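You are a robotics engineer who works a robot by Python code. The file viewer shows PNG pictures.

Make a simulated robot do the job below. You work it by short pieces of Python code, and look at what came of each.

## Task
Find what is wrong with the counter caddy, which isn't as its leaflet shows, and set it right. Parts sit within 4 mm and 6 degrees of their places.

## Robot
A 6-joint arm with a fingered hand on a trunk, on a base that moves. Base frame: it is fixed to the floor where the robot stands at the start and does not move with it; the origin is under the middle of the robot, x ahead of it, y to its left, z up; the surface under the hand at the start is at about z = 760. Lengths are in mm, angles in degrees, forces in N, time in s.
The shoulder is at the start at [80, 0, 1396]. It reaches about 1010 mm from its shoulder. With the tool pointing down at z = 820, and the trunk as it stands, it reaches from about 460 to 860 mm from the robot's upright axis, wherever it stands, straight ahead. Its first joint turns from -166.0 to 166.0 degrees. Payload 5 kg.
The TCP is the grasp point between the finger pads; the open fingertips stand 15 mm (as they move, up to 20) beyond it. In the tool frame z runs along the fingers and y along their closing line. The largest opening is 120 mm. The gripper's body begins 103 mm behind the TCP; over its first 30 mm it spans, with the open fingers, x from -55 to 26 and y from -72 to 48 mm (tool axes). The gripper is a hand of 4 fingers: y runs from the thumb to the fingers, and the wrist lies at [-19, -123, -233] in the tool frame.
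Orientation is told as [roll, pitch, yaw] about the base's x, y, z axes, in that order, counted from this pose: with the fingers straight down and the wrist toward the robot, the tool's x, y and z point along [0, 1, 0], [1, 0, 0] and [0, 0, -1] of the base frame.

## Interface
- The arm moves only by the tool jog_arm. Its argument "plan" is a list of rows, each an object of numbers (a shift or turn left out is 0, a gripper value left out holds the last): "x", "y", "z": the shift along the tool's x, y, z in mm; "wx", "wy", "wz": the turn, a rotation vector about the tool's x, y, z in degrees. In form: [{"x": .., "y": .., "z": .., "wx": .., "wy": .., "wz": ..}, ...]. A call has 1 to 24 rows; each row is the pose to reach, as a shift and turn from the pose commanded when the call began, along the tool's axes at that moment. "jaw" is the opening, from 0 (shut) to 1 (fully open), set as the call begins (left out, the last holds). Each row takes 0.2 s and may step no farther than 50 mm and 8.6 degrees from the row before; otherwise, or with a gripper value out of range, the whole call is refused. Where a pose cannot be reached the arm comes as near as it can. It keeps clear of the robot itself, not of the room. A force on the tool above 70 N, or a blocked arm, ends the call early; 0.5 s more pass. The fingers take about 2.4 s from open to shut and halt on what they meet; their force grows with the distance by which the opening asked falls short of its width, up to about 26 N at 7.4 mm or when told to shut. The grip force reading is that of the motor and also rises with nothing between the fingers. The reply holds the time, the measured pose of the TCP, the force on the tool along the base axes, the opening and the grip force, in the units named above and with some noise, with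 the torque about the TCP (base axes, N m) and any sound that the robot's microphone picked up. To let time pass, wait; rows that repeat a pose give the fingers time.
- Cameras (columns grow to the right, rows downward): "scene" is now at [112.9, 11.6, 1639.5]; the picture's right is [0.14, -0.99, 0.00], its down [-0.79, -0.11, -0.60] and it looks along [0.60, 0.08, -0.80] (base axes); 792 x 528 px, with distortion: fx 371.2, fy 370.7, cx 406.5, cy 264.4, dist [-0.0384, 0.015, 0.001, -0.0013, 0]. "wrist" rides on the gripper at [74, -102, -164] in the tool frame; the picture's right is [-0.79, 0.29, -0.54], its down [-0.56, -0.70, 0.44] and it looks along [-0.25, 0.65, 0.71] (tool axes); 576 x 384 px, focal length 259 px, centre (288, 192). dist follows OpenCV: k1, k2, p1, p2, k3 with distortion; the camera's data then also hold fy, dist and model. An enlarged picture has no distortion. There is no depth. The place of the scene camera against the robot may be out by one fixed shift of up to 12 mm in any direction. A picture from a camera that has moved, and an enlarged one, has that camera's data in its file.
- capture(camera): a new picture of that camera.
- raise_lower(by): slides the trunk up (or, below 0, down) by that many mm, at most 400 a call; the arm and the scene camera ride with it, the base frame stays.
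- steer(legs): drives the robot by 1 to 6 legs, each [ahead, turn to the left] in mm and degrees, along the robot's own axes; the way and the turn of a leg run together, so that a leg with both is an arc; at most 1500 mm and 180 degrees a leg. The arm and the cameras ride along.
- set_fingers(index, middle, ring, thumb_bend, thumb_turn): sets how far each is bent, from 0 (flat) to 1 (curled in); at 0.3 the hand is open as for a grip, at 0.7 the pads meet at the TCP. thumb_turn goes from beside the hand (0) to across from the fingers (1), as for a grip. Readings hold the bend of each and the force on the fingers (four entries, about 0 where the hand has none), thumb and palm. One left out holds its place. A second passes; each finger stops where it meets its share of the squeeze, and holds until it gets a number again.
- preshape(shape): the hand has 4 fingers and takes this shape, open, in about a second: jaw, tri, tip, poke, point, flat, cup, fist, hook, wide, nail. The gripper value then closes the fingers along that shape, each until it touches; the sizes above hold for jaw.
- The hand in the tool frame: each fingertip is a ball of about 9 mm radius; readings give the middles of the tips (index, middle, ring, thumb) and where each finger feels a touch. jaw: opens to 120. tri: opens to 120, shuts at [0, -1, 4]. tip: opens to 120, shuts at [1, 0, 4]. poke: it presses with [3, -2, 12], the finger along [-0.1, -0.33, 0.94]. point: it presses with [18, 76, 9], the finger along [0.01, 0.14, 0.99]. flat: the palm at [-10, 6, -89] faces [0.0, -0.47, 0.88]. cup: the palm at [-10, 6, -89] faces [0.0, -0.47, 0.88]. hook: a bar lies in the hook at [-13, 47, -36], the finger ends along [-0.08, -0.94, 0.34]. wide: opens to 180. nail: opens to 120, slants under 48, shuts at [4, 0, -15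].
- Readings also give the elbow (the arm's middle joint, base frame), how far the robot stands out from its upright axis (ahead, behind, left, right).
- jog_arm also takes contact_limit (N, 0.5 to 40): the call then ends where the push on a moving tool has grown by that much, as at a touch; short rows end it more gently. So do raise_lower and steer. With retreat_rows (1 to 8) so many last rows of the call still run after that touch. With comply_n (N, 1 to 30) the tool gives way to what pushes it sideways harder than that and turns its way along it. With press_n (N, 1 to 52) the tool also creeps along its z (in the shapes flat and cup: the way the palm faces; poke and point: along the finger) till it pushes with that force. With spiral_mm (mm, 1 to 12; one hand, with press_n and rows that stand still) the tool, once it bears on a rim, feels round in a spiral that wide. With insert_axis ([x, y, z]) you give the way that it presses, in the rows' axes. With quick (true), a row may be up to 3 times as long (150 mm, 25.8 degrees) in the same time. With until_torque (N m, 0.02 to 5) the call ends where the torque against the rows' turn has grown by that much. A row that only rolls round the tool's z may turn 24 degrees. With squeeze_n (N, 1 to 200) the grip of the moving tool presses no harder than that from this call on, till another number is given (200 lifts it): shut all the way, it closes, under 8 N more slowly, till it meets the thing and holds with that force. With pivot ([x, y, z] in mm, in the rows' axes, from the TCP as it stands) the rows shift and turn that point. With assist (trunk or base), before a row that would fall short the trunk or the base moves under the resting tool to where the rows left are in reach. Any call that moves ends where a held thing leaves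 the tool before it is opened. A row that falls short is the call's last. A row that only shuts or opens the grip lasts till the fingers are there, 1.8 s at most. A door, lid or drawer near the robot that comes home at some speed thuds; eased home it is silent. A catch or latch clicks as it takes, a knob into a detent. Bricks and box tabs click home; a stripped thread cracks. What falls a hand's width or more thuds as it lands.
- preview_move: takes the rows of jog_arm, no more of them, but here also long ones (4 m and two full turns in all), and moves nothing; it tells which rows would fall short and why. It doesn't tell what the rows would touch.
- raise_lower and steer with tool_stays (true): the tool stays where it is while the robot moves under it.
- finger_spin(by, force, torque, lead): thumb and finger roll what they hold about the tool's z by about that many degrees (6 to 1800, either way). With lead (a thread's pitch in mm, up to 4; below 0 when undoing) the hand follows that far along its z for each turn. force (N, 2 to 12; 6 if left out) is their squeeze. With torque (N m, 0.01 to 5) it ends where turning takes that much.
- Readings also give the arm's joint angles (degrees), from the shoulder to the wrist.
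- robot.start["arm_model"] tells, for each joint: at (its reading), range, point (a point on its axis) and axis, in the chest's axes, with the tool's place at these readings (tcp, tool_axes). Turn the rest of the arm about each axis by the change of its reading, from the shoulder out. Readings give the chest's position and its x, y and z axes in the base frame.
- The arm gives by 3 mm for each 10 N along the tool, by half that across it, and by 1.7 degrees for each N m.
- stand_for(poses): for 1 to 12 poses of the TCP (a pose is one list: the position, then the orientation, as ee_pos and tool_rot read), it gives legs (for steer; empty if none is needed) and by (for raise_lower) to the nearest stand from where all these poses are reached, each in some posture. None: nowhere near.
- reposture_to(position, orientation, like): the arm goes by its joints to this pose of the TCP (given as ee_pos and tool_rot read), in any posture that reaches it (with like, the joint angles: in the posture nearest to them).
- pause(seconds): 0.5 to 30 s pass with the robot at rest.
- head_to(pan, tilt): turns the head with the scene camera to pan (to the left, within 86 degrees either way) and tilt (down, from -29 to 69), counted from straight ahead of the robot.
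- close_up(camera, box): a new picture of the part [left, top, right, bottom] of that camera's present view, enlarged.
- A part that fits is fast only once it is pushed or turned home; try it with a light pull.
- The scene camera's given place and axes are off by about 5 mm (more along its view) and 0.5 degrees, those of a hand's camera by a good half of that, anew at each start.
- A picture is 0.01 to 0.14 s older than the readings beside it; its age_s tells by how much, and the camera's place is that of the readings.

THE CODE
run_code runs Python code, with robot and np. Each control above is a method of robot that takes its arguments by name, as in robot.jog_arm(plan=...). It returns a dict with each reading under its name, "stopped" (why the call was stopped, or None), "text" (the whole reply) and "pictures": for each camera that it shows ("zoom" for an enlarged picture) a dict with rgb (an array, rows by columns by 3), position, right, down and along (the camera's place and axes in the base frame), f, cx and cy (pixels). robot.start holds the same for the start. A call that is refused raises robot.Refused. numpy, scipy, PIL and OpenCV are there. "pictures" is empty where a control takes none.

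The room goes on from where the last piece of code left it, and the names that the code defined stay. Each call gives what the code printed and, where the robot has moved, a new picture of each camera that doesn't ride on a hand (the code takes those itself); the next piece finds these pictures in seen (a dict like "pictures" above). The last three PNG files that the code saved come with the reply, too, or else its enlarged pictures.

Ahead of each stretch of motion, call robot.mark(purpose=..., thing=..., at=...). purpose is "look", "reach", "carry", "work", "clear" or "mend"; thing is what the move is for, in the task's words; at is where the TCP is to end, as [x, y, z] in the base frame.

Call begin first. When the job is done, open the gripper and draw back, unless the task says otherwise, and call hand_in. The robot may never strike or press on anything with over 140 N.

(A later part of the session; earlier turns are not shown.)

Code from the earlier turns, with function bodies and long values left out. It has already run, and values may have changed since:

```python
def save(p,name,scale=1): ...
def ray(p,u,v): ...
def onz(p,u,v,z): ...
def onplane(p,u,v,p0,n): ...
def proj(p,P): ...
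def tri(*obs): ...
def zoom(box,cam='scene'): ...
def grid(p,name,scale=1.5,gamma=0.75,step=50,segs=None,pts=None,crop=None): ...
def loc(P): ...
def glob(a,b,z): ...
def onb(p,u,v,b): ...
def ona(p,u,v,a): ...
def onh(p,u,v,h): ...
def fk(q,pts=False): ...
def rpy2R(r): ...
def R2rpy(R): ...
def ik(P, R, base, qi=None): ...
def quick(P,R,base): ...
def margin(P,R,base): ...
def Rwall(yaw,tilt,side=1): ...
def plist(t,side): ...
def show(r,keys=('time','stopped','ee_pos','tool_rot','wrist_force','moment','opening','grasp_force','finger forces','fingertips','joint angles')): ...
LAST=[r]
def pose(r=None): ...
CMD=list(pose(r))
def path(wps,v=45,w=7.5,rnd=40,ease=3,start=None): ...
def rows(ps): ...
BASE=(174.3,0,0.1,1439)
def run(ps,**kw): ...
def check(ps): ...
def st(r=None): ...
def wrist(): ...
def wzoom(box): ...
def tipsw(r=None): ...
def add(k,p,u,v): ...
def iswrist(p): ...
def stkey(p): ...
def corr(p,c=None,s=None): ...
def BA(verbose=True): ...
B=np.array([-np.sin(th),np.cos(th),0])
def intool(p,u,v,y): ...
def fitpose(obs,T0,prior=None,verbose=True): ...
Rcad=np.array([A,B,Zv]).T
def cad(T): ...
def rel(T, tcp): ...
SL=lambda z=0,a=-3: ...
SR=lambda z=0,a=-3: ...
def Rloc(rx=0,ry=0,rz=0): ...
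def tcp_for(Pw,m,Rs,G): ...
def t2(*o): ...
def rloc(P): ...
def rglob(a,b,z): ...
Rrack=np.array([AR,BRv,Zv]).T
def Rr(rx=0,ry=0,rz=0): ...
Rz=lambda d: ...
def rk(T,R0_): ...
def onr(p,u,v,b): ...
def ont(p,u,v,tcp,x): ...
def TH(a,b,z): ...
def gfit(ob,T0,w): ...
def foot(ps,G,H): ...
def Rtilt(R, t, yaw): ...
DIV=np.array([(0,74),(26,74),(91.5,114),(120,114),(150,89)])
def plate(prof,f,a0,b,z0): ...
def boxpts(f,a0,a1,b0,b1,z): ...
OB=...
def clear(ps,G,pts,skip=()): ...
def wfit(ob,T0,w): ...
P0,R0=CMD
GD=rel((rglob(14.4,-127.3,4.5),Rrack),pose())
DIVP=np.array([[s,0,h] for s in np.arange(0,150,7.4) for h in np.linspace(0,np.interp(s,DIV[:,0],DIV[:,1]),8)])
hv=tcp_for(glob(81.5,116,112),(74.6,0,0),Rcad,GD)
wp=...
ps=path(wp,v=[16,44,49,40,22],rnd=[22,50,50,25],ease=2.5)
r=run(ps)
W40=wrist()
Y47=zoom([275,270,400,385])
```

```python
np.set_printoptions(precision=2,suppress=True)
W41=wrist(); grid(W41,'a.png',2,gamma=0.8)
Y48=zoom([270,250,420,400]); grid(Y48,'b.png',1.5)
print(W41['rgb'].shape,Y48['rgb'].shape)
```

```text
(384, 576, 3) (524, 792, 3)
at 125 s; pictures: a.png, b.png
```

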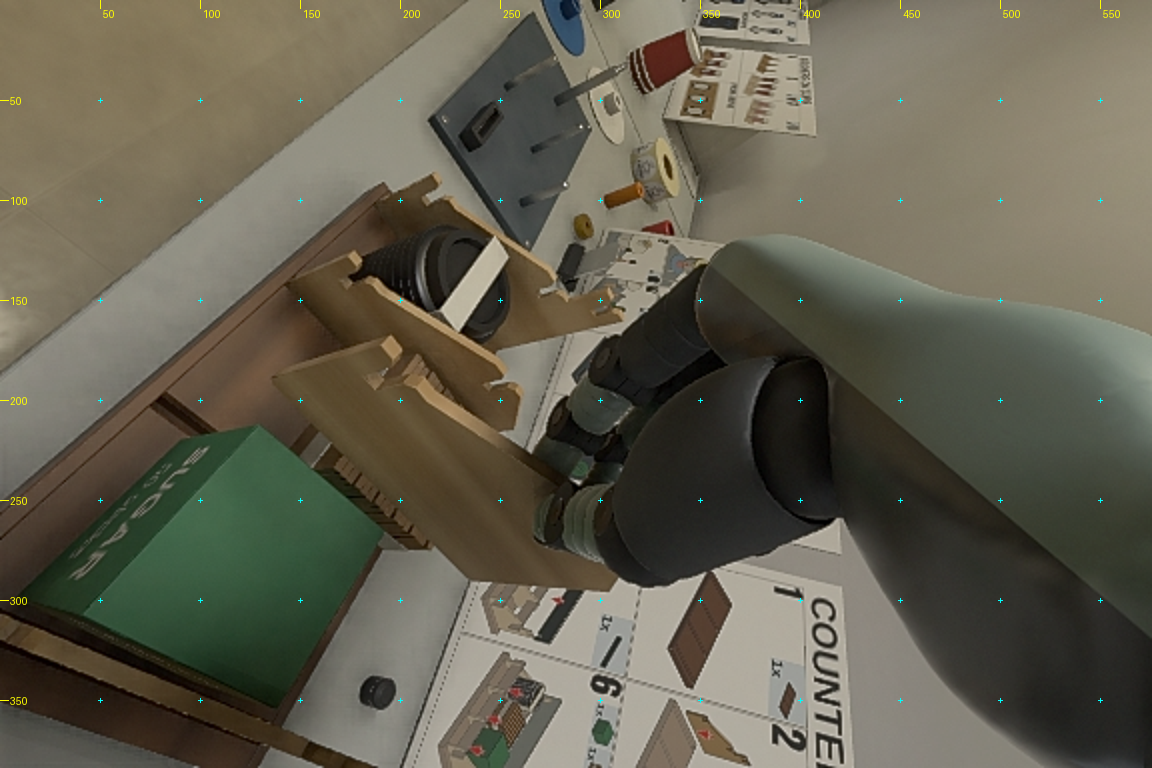

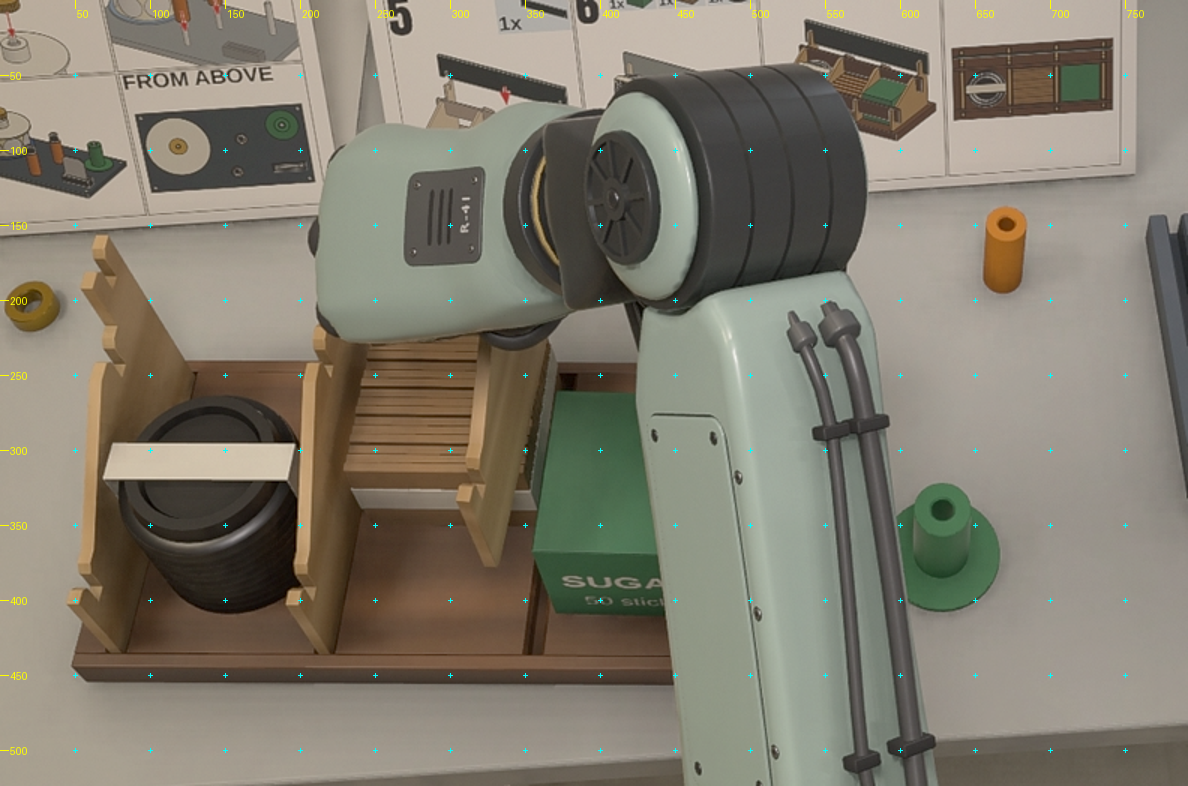

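```python
Z41=wzoom([125,155,221,219]); grid(Z41,'a.png',2,gamma=0.7)
Z42=wzoom([220,252,316,316]); grid(Z42,'b.png',2,gamma=0.7)
Y49=zoom([290,315,362,387]); grid(Y49,'c.png',1.6,gamma=0.8)
print(Z41['rgb'].shape,Y49['rgb'].shape)
```

```text
(384, 576, 3) (524, 792, 3)
at 125 s; pictures: a.png, b.png, c.png
```

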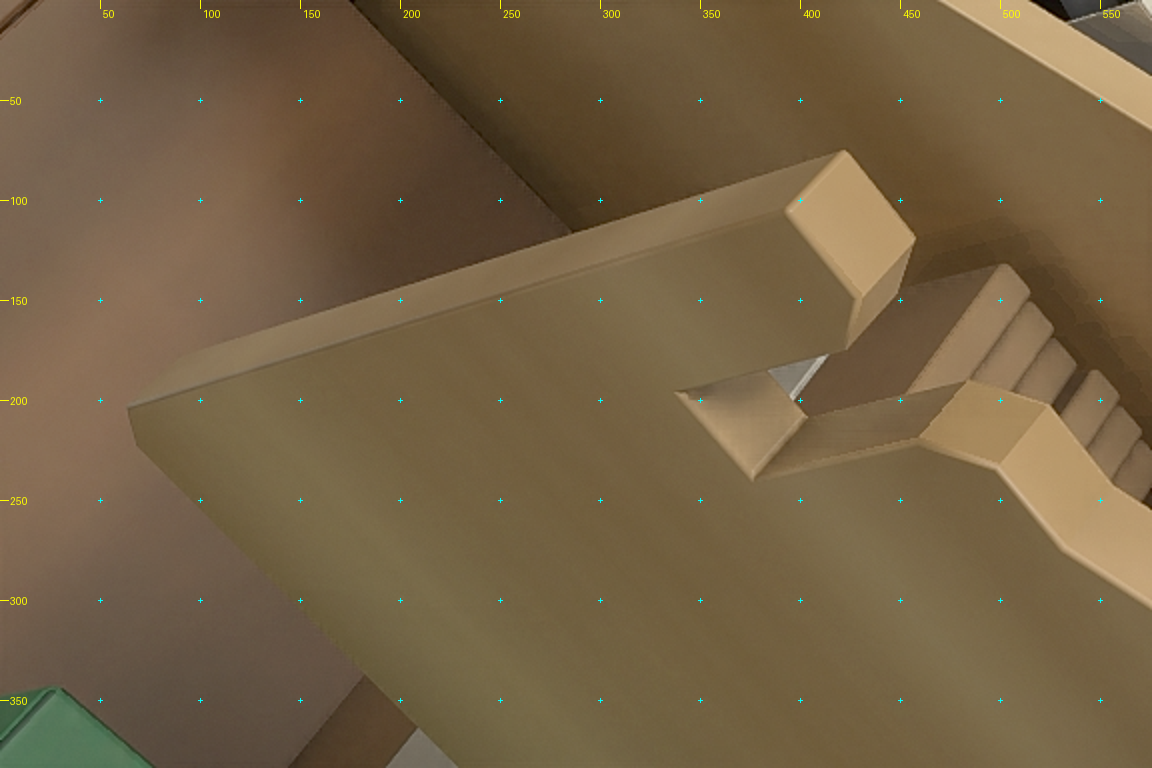

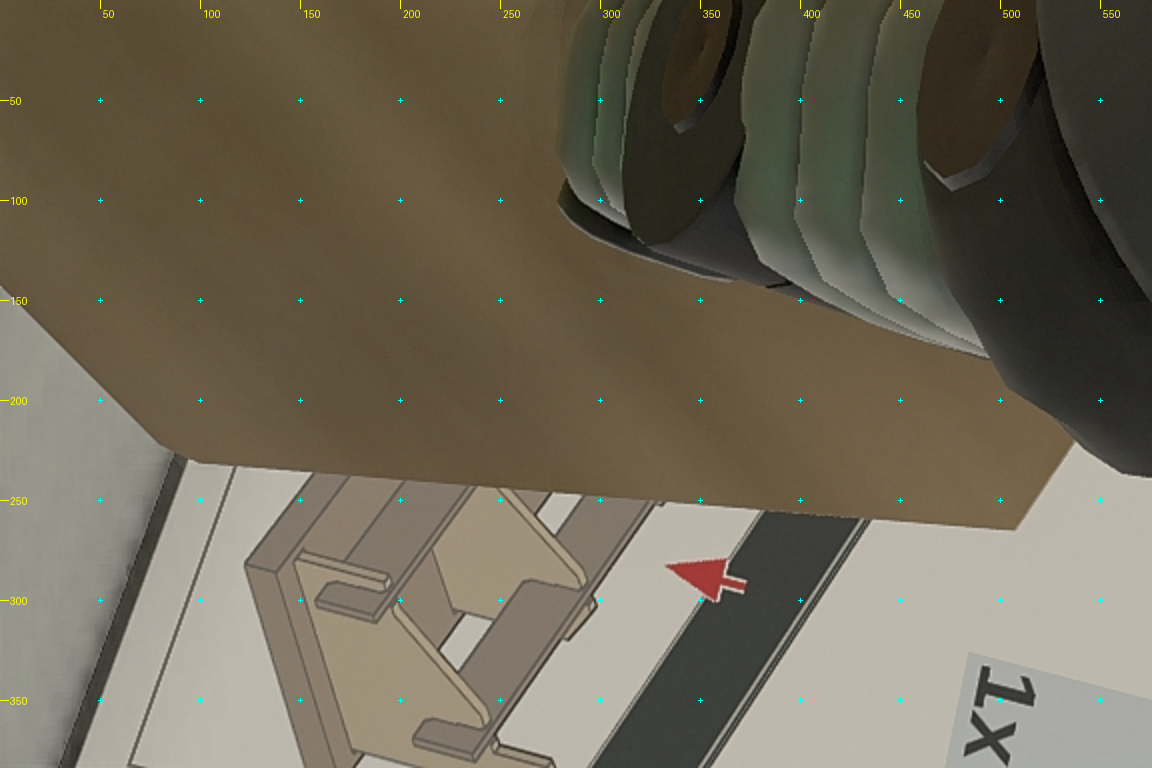

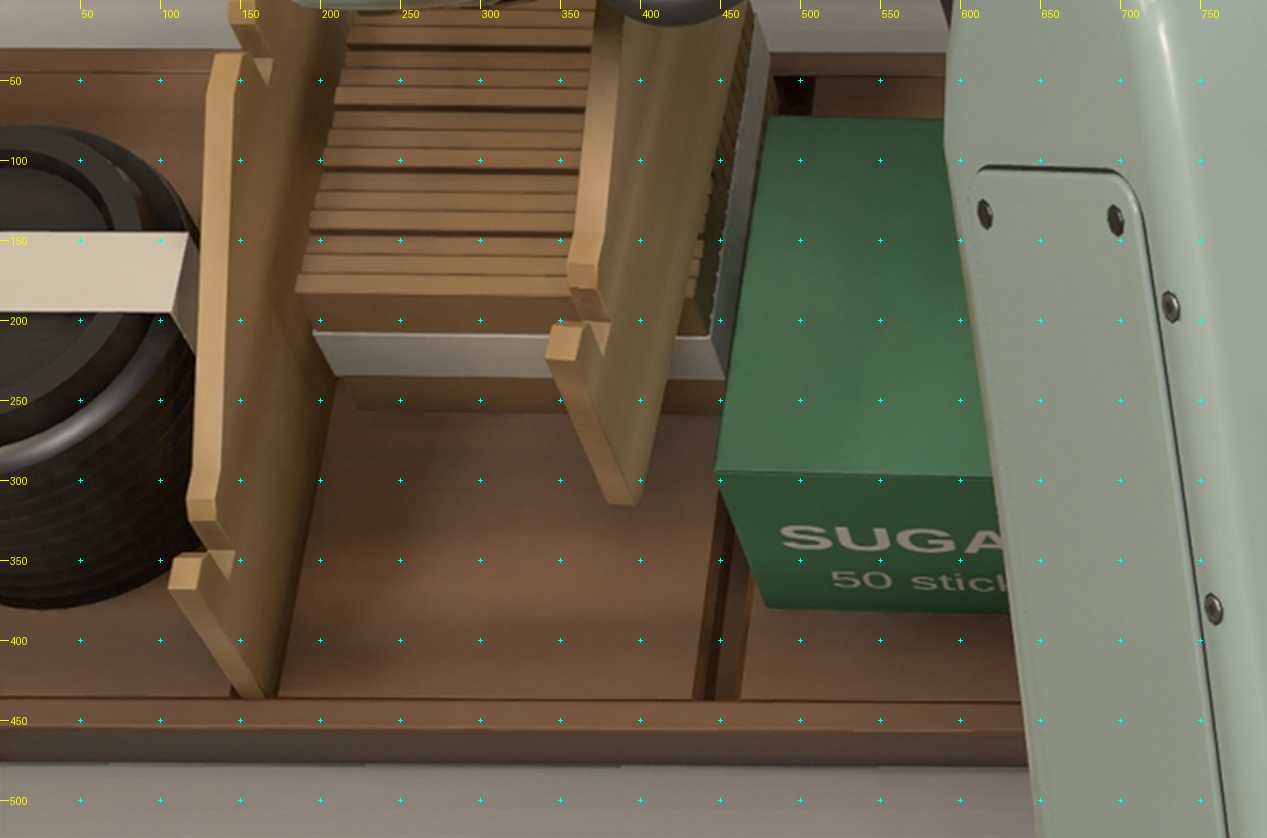

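```python
ob=[(Z41,392.5,105,(0,-3,73.8)),(Z41,423,75,(0,3,73.8)),(Z41,64,204,(0,-3,3)),(Z41,68.5,223,(3,-3,0)),
(Z41,338,195.5,(9.1,-3,53.8)),(Z41,376.5,240,(16.3,-3,53.8)),(Z41,531,275,(25.6,-3,73.8)),
(Z42,100,231,(149.2,-3,3)),(Z42,80,222,(146.2,-3,0)),(Z42,507.5,265,(149.2,-3,89.5)),
(Y49,340.6,223.8,(0,3,73.8)),(Y49,360,225,(0,-3,73.8)),(Y49,380,314.4,(0,3,3)),(Y49,397.5,315.6,(0,-3,3))]
P,R=pose()
T0=(P+R@GD[0],R@GD[1])
T,G=wfit(ob,T0,Z41); print(cad(T))
for m in [(0,0,0),(149.2,0,0),(0,0,73.8),(100,0,113.5)]: print(m,loc(T[0]+T[1]@np.array(m)))
T2,G2=wfit(ob[:10],T0,Z41); print(cad(T2))
for m in [(0,0,0),(149.2,0,0),(0,0,73.8),(100,0,113.5)]: print(m,loc(T2[0]+T2[1]@np.array(m)))
print(LAST[0]['text'])
```

```text
res [0.16 0.08 0.17 0.08 0.21 0.21 0.14 0.07 0.22 0.35 1.07 0.89 1.27 0.99]
in hand [119.5    7.29  57.12] [ 1.04 -1.05  3.41]
(array([ 14.28, 124.63, 111.31]), array([ 0.83, -0.96, -4.05]))
(0, 0, 0) [ 14.28 124.63 111.31]
(149.2, 0, 0) [163.09 114.07 113.72]
(0, 0, 73.8) [ 13.01 123.61 185.09]
(100, 0, 113.5) [112.07 115.98 226.4 ]
res [0.17 0.1  0.08 0.13 0.13 0.13 0.15 0.08 0.21 0.22]
in hand [119.42   7.64  57.63] [ 1.09 -1.1   3.48]
(array([ 14.59, 124.97, 110.89]), array([ 0.82, -1.01, -4.15]))
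(0, 0, 0) [ 14.59 124.97 110.89]
(149.2, 0, 0) [163.38 114.17 113.45]
(0, 0, 73.8) [ 13.25 123.97 184.67]
(100, 0, 113.5) [112.25 116.19 226.08]
time: 125.1
ee_pos: [681.0, 246.9, 976.6]
tool_rot: [-27.1, 0.0, 97.3]
wrist_force: [0.3, 0.2, -1.2]
moment: [0.0, -0.02, 0.02]
opening: 0.1
grasp_force: 18.2
shape: tri
bend: [0.69, 0.7, 1.0, 0.7, 1.0]
finger forces: [9.1, 9.7, 0.0, 0.0, 18.7, 0.1]
fingertips: [[10.7, 10.2, 4.8], [-12.8, 8.4, 5.0], [-32.6, -4.7, -77.5], [-0.3, -10.1, 4.5]]
touch: [[12.1, 4.0, 5.1], [-13.0, 2.3, 4.4], -, [-0.9, -3.2, 3.7]]
joint angles: [-17.7, 4.4, 0.0, 119.3, 31.7, -90.4, -78.8]
elbow: [318.9, 17.9, 1035.5]
joints allow a turn about the tool's z of: [170.0, -40.0]
trunk travel left (down, up): [-718.0, 122.0]
robot x, y, heading: [174.8, 0.3, 0.2]
stands out: [536.0, 296.0, 338.0, 338.0]
chest position: [174.0, 0.3, 1439.4]
chest axes: [[1.0, 0.0016, 0.0], [-0.0016, 1.0, 0.0], [0.0, 0.0, 1.0]]
head pan, tilt: [8.0, 53.0]
at 125 s; pictures: none, as the robot has not moved
```

```python
Z43=wzoom([55,175,151,239]); grid(Z43,'a.png',2,gamma=0.55)
Z44=wzoom([125,105,221,169]); grid(Z44,'b.png',2,gamma=0.7)
Z45=wzoom([140,215,236,279]); grid(Z45,'c.png',2,gamma=0.6)
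```

```text
at 125 s; pictures: a.png, b.png, c.png
```

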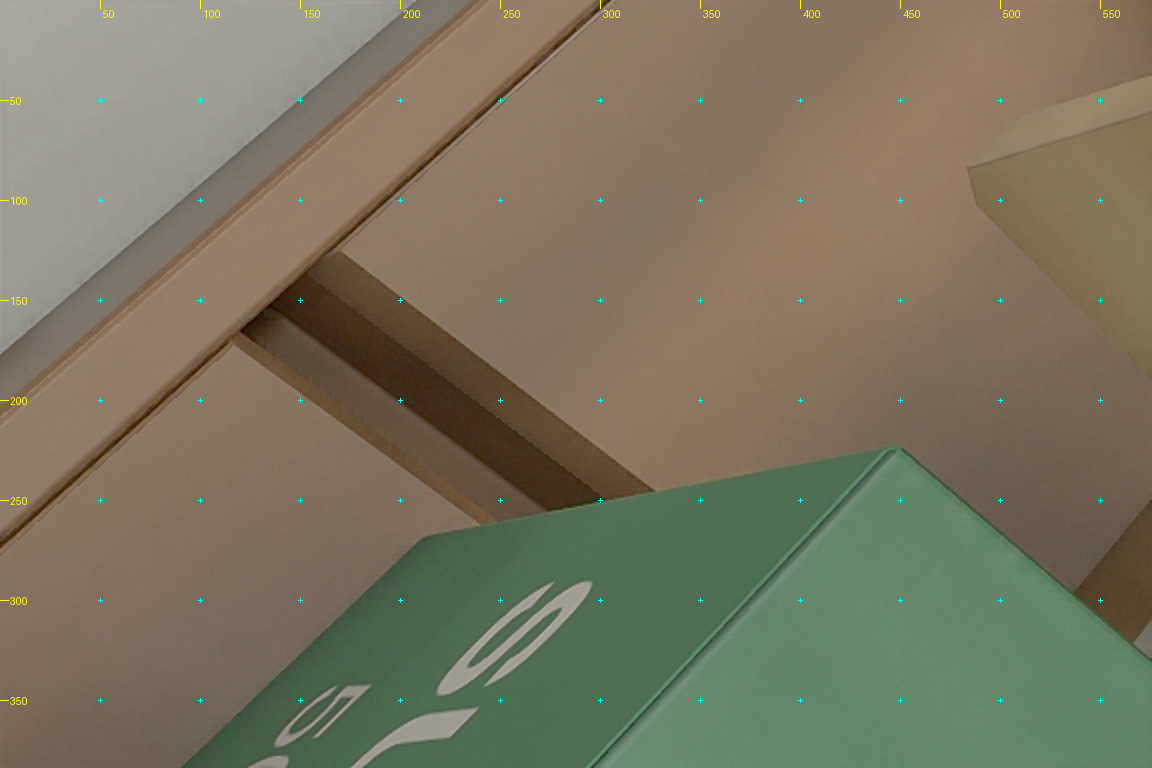

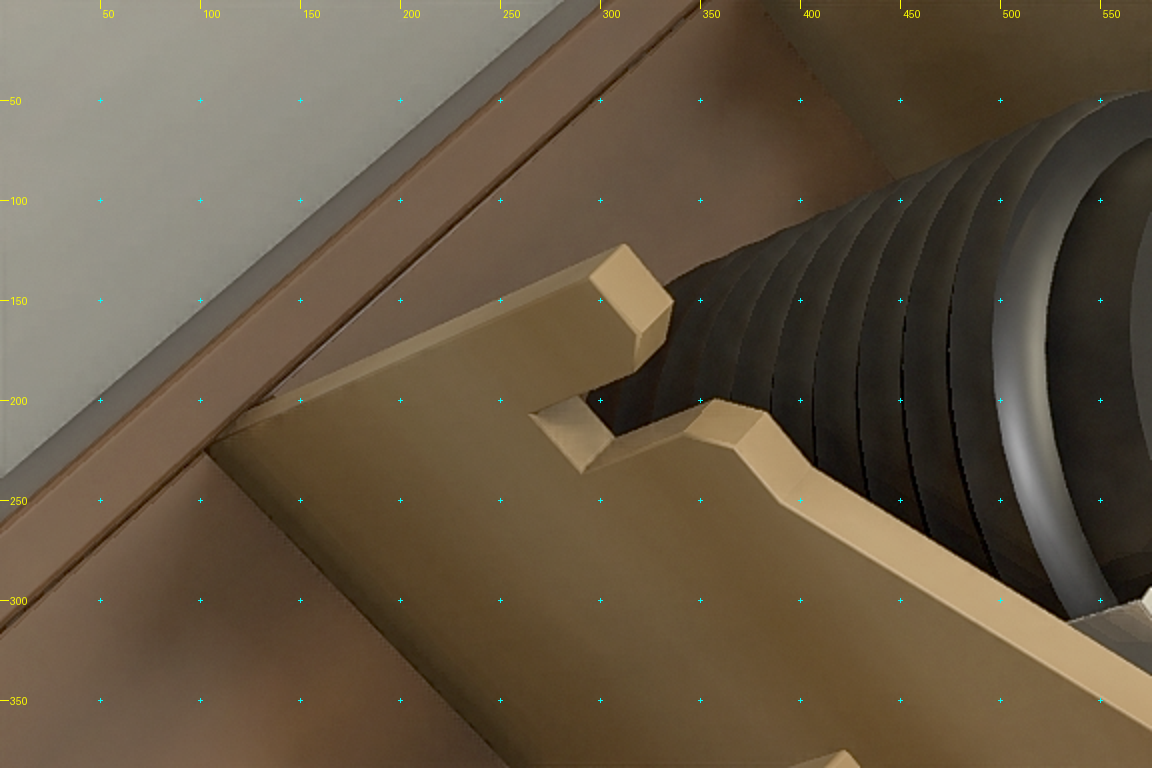

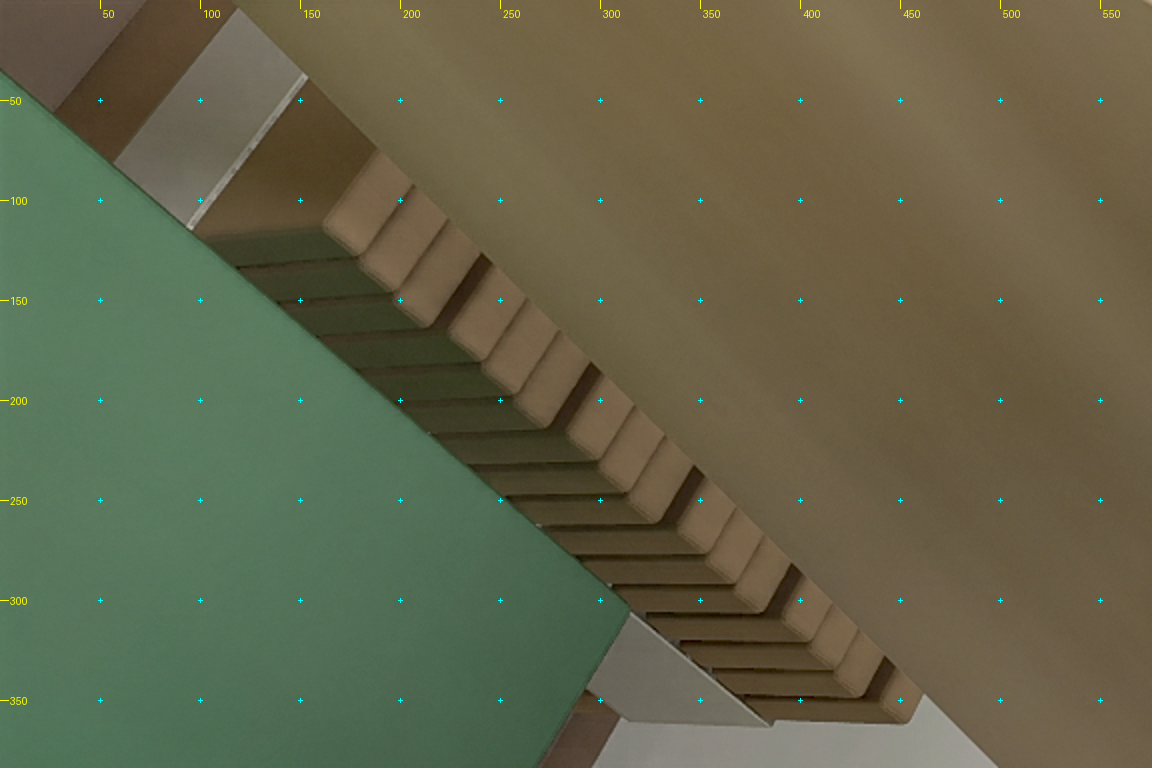

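```python
c=corr(Z43)
for u,v in [(171,125),(116,170),(328,245),(240,262)]: print('mouth',onh(c,u,v,23.5))
print('sugar top corner',onh(c,449,223.5,100), 'bottom',onh(c,212,268,23.5))
c=corr(Z44)
print('div3 front top',onh(c,294.5,139,84.8),onh(c,312.5,121.5,84.8),onb(c,294.5,139,215.6),'notch',onb(c,264,206.5,215.6),onb(c,291,236,215.6))
c=corr(Z45)
print('pack',onh(c,161,113,85.3),onh(c,453,361,85.3),onh(c,315,305,100))
print('band',[onh(c,386,362,z) for z in (55,60,65)])
```

```text
mouth [  7.89 124.99  23.5 ]
mouth [  7.44 114.46  23.5 ]
mouth [ 38.61 125.06  23.5 ]
mouth [ 30.33 114.33  23.5 ]
sugar top corner [ 27.51 110.13 100.  ] bottom [ 27.9  111.04  23.5 ]
div3 front top [  7.36 216.63  84.8 ] [  7.32 222.52  84.8 ] [  7.09 215.6   86.05] notch [ 16.16 215.6   66.21] [ 23.3  215.6   66.44]
pack [ 72.76 122.72  85.3 ] [151.98 122.54  85.3 ] [108.21 108.4  100.  ]
band [array([160.66, 126.43,  55.  ]), array([156.9 , 124.44,  60.  ]), array([153.14, 122.45,  65.  ])]
at 125 s; pictures: none, as the robot has not moved
```

```python
GD=G2
CMD[:]=pose()
def DP(a,b,z): return tcp_for(glob(a,b,z),(0,0,0),Rcad,GD)
def foot(G=None):
    G=G or GD
    P,R=pose();T=(P+R@G[0],R@G[1]);return cad(T),loc(T[0]+T[1]@np.array([149.2,0,0]))
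robot.mark(purpose='carry',thing='divider',at=list(DP(7.5,119.5,11.5)[0]))
r=run(path([DP(7.6,117,106)],v=8,w=2,ease=1)); print(foot(),r['wrist_force'])
f=foot()[0][0]
if abs(f[1]-117)<1.2:
    r=run(path([DP(7.6,117,50),DP(7.6,118.6,33)],v=12,rnd=8,ease=1),contact_limit=3); print(foot(),r['wrist_force'])
W42=wrist(); grid(W42,'a.png',2,gamma=0.7)
Y50=zoom([290,315,362,387]); grid(Y50,'c.png',1.6,gamma=0.8)
```

```text
((array([  7.85, 115.85, 104.98]), array([-0.22,  0.15,  0.14])), array([157.05, 116.23, 104.59])) [0.5, 1.2, -0.8]
STOPPED stopped in row 4: the force on the tool changed by as much as was asked; the commanded pose now lies on the row's line, as far along as the tool got
((array([  7.1 , 117.06,  86.48]), array([-0.22,  0.15,  0.14])), array([156.3 , 117.44,  86.09])) [0.5, -0.5, 0.6]
at 128 s; pictures: scene, a.png, c.png
```

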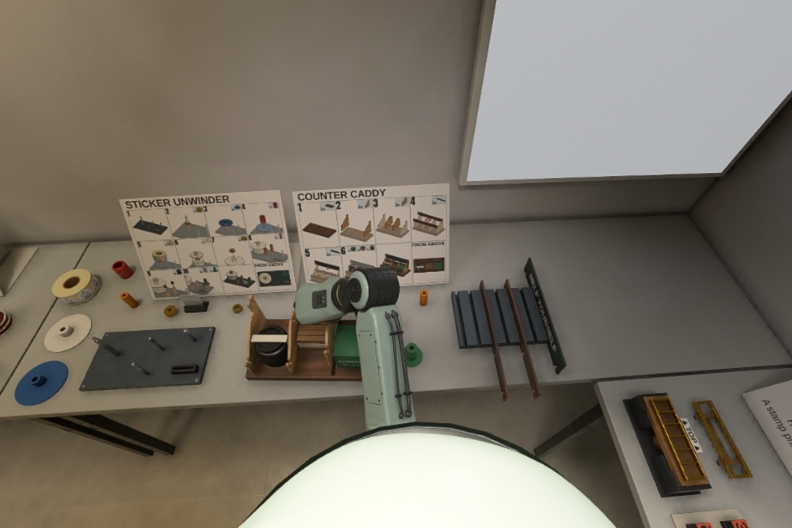

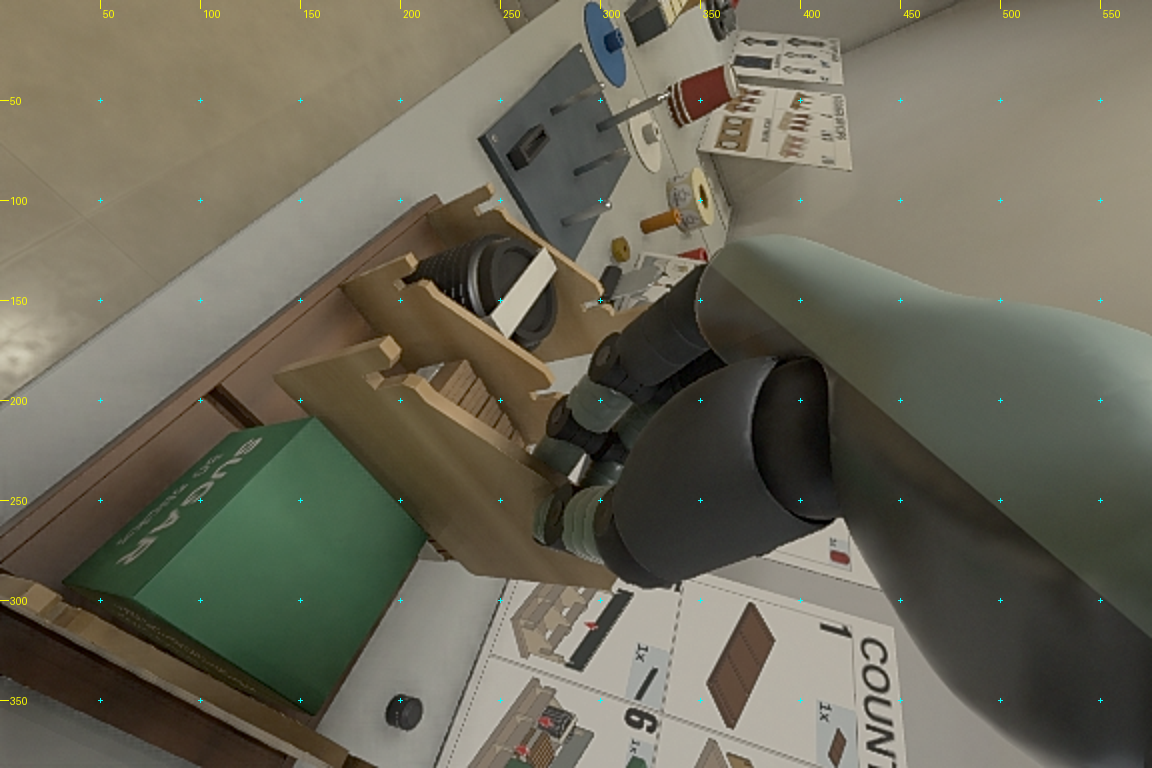

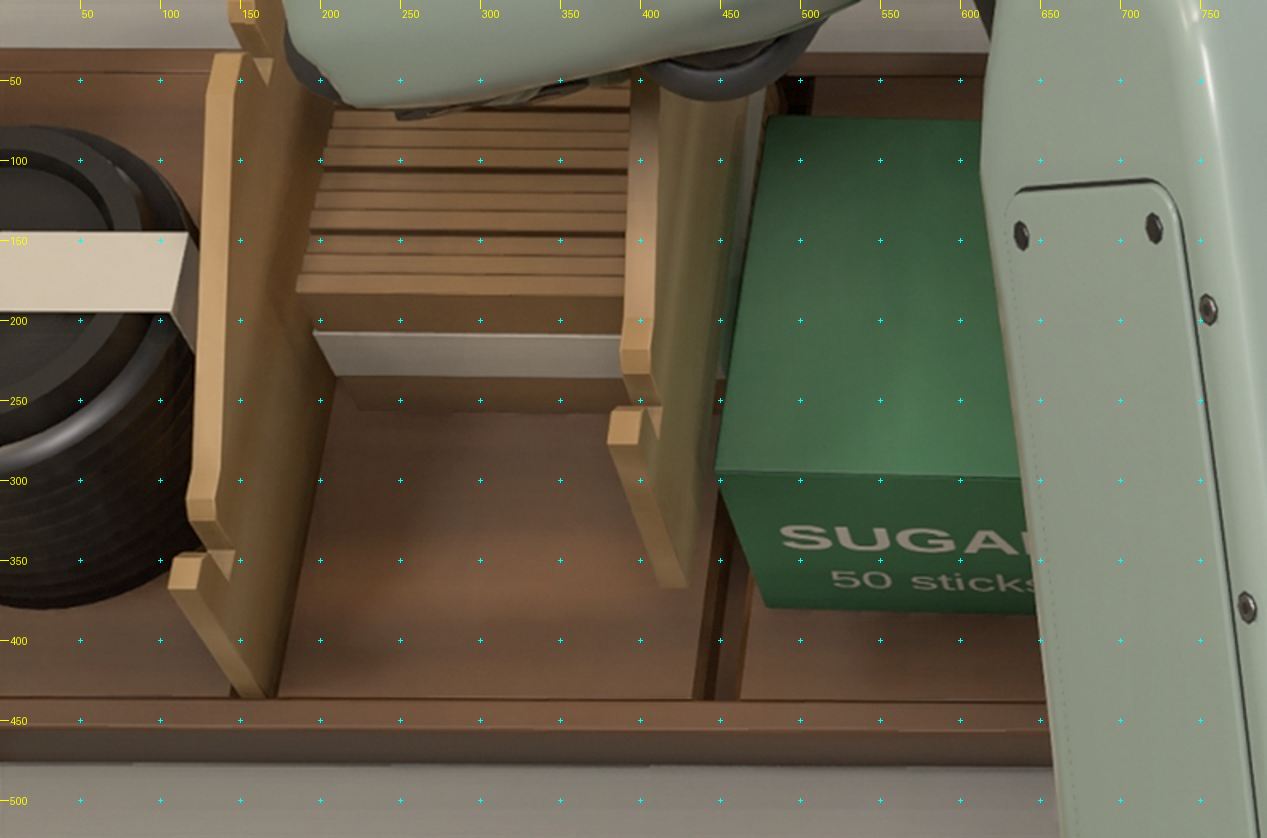

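```python
Z46=wzoom([125,155,221,219]); grid(Z46,'a.png',2,gamma=0.7)
Z47=wzoom([205,245,313,317]); grid(Z47,'b.png',2,gamma=0.7)
Y51=zoom([320,315,356,351]); grid(Y51,'c.png',1.5,gamma=0.7)
print(LAST[0]['text'])
```

```text
time: 128.0
ee_pos: [676.0, 246.3, 950.6]
tool_rot: [-25.9, 1.0, 101.6]
wrist_force: [0.5, -0.5, 0.6]
moment: [0.0, -0.01, 0.0]
opening: 0.1
grasp_force: 17.7
shape: tri
bend: [0.7, 0.7, 1.0, 0.7, 1.0]
finger forces: [8.4, 11.4, 0.0, 0.1, 19.9, 0.0]
fingertips: [[10.9, 10.6, 4.3], [-12.7, 7.9, 4.0], [-32.6, -4.7, -77.5], [-0.3, -10.1, 4.5]]
touch: [[11.4, 2.6, 4.0], [-11.5, 2.3, 4.0], -, [-0.7, -3.8, 3.9]]
joint angles: [-17.0, 4.0, 0.0, 115.8, 33.5, -90.6, -84.1]
elbow: [315.6, 21.4, 1038.6]
joints allow a turn about the tool's z of: [180.0, -40.0]
trunk travel left (down, up): [-718.0, 122.0]
robot x, y, heading: [174.8, 0.3, 0.2]
stands out: [529.0, 296.0, 338.0, 338.0]
chest position: [173.8, 0.2, 1439.3]
chest axes: [[1.0, 0.0016, 0.0002], [-0.0016, 1.0, 0.0], [-0.0002, 0.0, 1.0]]
head pan, tilt: [8.0, 53.0]
stopped in row 4: the force on the tool changed by as much as was asked; the commanded pose now lies on the row's line, as far along as the tool got
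at 128 s; pictures: a.png, b.png, c.png
```

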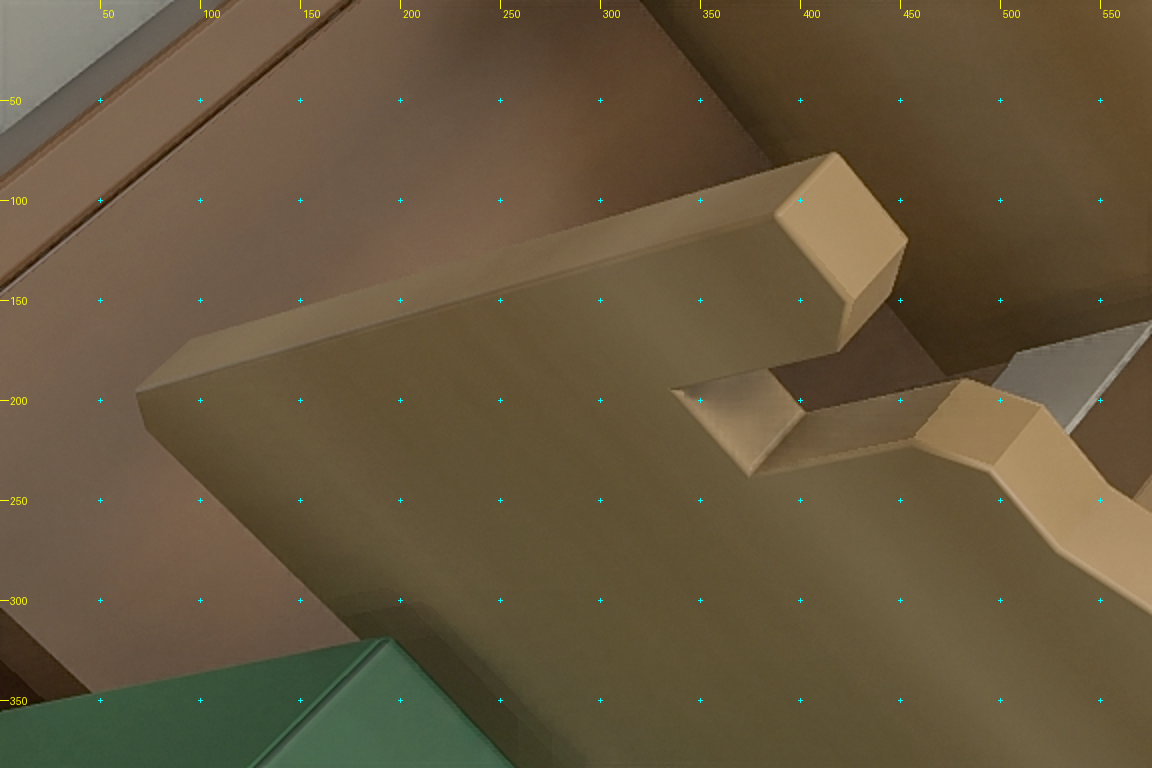

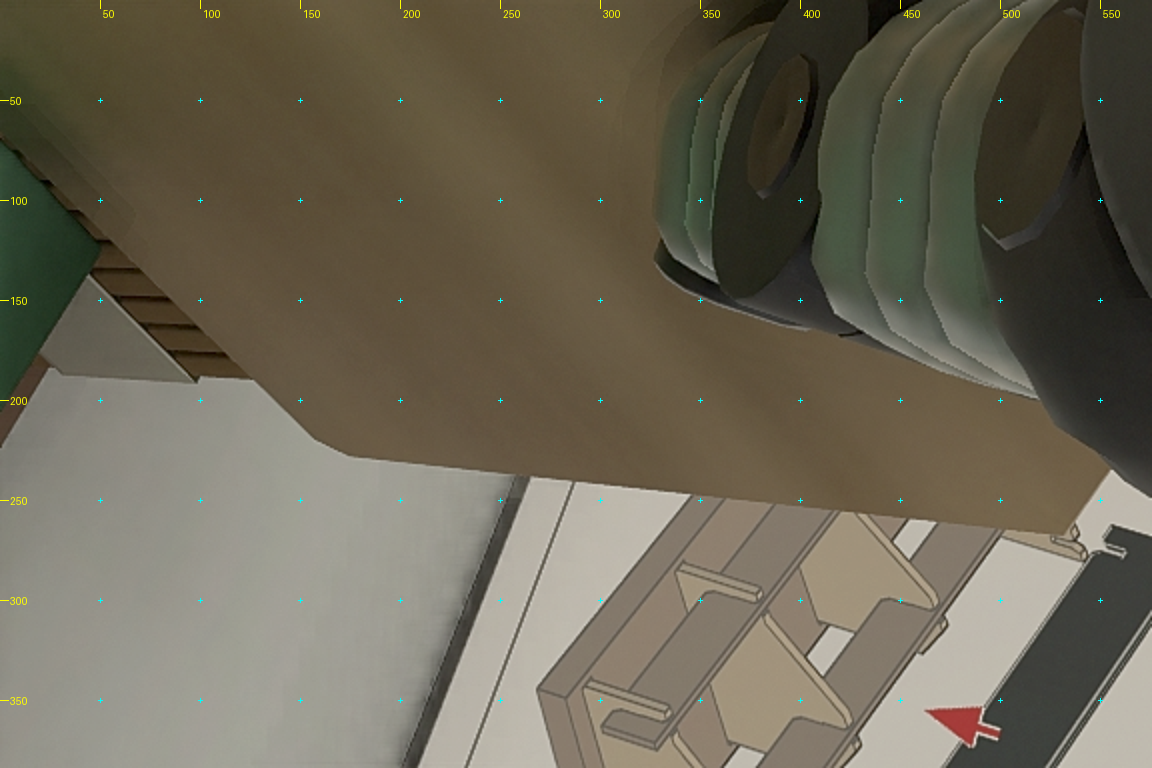

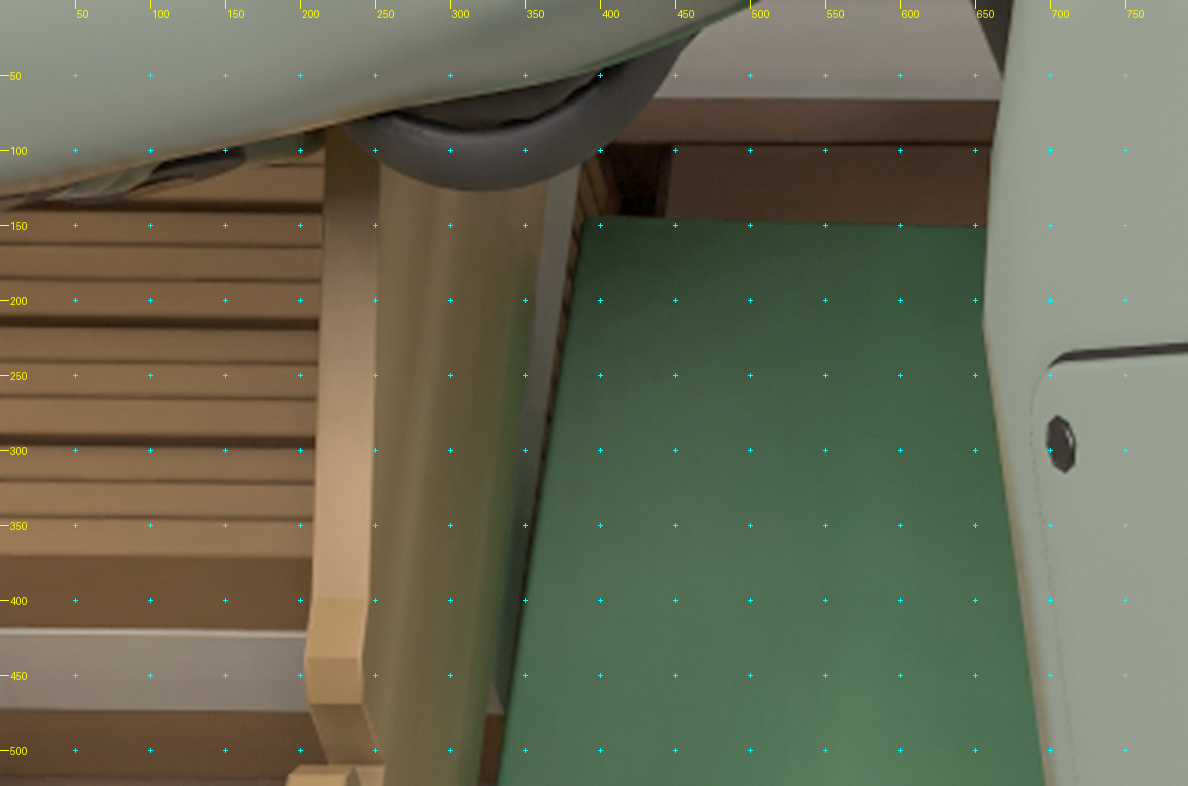

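```python
ob=[(Z46,387,107,(0,-3,73.8)),(Z46,417.5,76,(0,3,73.8)),(Z46,68,196.5,(0,-3,3)),(Z46,73,215,(3,-3,0)),
(Z46,335.5,194.5,(9.1,-3,53.8)),(Z46,375,237.5,(16.3,-3,53.8)),(Z46,529,276,(25.6,-3,73.8)),
(Z47,175,228,(149.2,-3,3)),(Z47,157.5,219.5,(146.2,-3,0)),(Z47,531.5,267,(149.2,-3,89.5))]
P,R=pose()
T0=(P+R@GD[0],R@GD[1])
T2,G3=wfit(ob,T0,Z46); print(cad(T2))
for m in [(0,0,0),(70,0,0),(149.2,0,0),(0,0,73.8),(100,0,113.5)]: print(m,loc(T2[0]+T2[1]@np.array(m)))
ob+=[(Y50,379.5,276.5,(0,3,73.8)),(Y50,399,277.5,(0,-3,73.8)),(Y50,411,366.5,(0,3,3)),(Y50,429,367,(0,-3,3)),(Y51,207,398,(25.6,3,73.8)),(Y51,244,399,(25.6,-3,73.8))]
T3,G4=wfit(ob,T0,Z46); print(cad(T3))
for m in [(0,0,0),(70,0,0),(149.2,0,0),(0,0,73.8),(100,0,113.5)]: print(m,loc(T3[0]+T3[1]@np.array(m)))
print('sugar',onh(corr(Z46),195,319,100),onh(corr(Z47),51,124,100),'band',onh(corr(Z47),99,191,65))
print(t2((Z46,195,319),(Z43,449,223.5)),t2((Z47,51,124),(Z45,315,305)),t2((Z47,99,191),(Z45,386,362)))
```

```text
res [0.17 0.17 0.07 0.14 0.07 0.15 0.28 0.04 0.22 0.27]
in hand [120.19   7.03  57.01] [-0.57 -1.17  3.59]
(array([  6.19, 116.4 ,  86.72]), array([1.31, 0.14, 0.79]))
(0, 0, 0) [  6.19 116.4   86.72]
(70, 0, 0) [ 76.18 117.36  86.55]
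(149.2, 0, 0) [155.37 118.45  86.37]
(0, 0, 73.8) [  6.38 114.71 160.5 ]
(100, 0, 113.5) [106.48 115.19 199.95]
res [0.12 0.16 0.16 0.22 0.07 0.14 0.36 0.05 0.23 0.18 0.09 0.34 0.45 0.65
 0.19 0.45]
in hand [120.19   7.27  57.35] [-0.53 -1.23  3.65]
(array([  6.32, 116.63,  86.4 ]), array([1.31, 0.08, 0.72]))
(0, 0, 0) [  6.32 116.63  86.4 ]
(70, 0, 0) [ 76.31 117.52  86.31]
(149.2, 0, 0) [155.51 118.52  86.21]
(0, 0, 73.8) [  6.44 114.95 160.18]
(100, 0, 113.5) [106.49 115.31 199.74]
sugar [ 26.82 108.79 100.  ] [107.16 107.17 100.  ] band [152.49 121.04  65.  ]
(array([ 32.31, 116.69,  83.86]), [0.3, 0.3]) (array([118.71, 114.8 ,  84.07]), [0.2, 0.2]) (array([167.38, 129.89,  46.22]), [0.1, 0.1])
at 128 s; pictures: none, as the robot has not moved
```

```python
GD=G4
CMD[:]=pose()
r=run(path([DP(6.8,115.2,88.5)],v=3,w=1,ease=1)); print(foot(),r['wrist_force'])
r=run(path([DP(6.8,115.2,52),DP(6.8,117.2,33)],v=12,rnd=8,ease=1),contact_limit=3); print(foot(),r['wrist_force'])
W43=wrist(); grid(W43,'a.png',2,gamma=0.7)
Z48=wzoom([112,155,208,219]); grid(Z48,'b.png',2,gamma=0.6)
Y52=zoom([290,315,362,387]); grid(Y52,'c.png',1.6,gamma=0.7)
```

```text
((array([  7.1 , 113.67,  88.3 ]), array([-0.09, -0.  ,  0.12])), array([156.3 , 113.99,  88.31])) [0.2, -0.6, 0.1]
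((array([  7.8 , 116.47,  33.65]), array([-0.1 ,  0.1 ,  0.12])), array([157.  , 116.78,  33.39])) [-0.6, -0.5, -0.9]
at 131 s; pictures: scene, a.png, b.png, c.png
```

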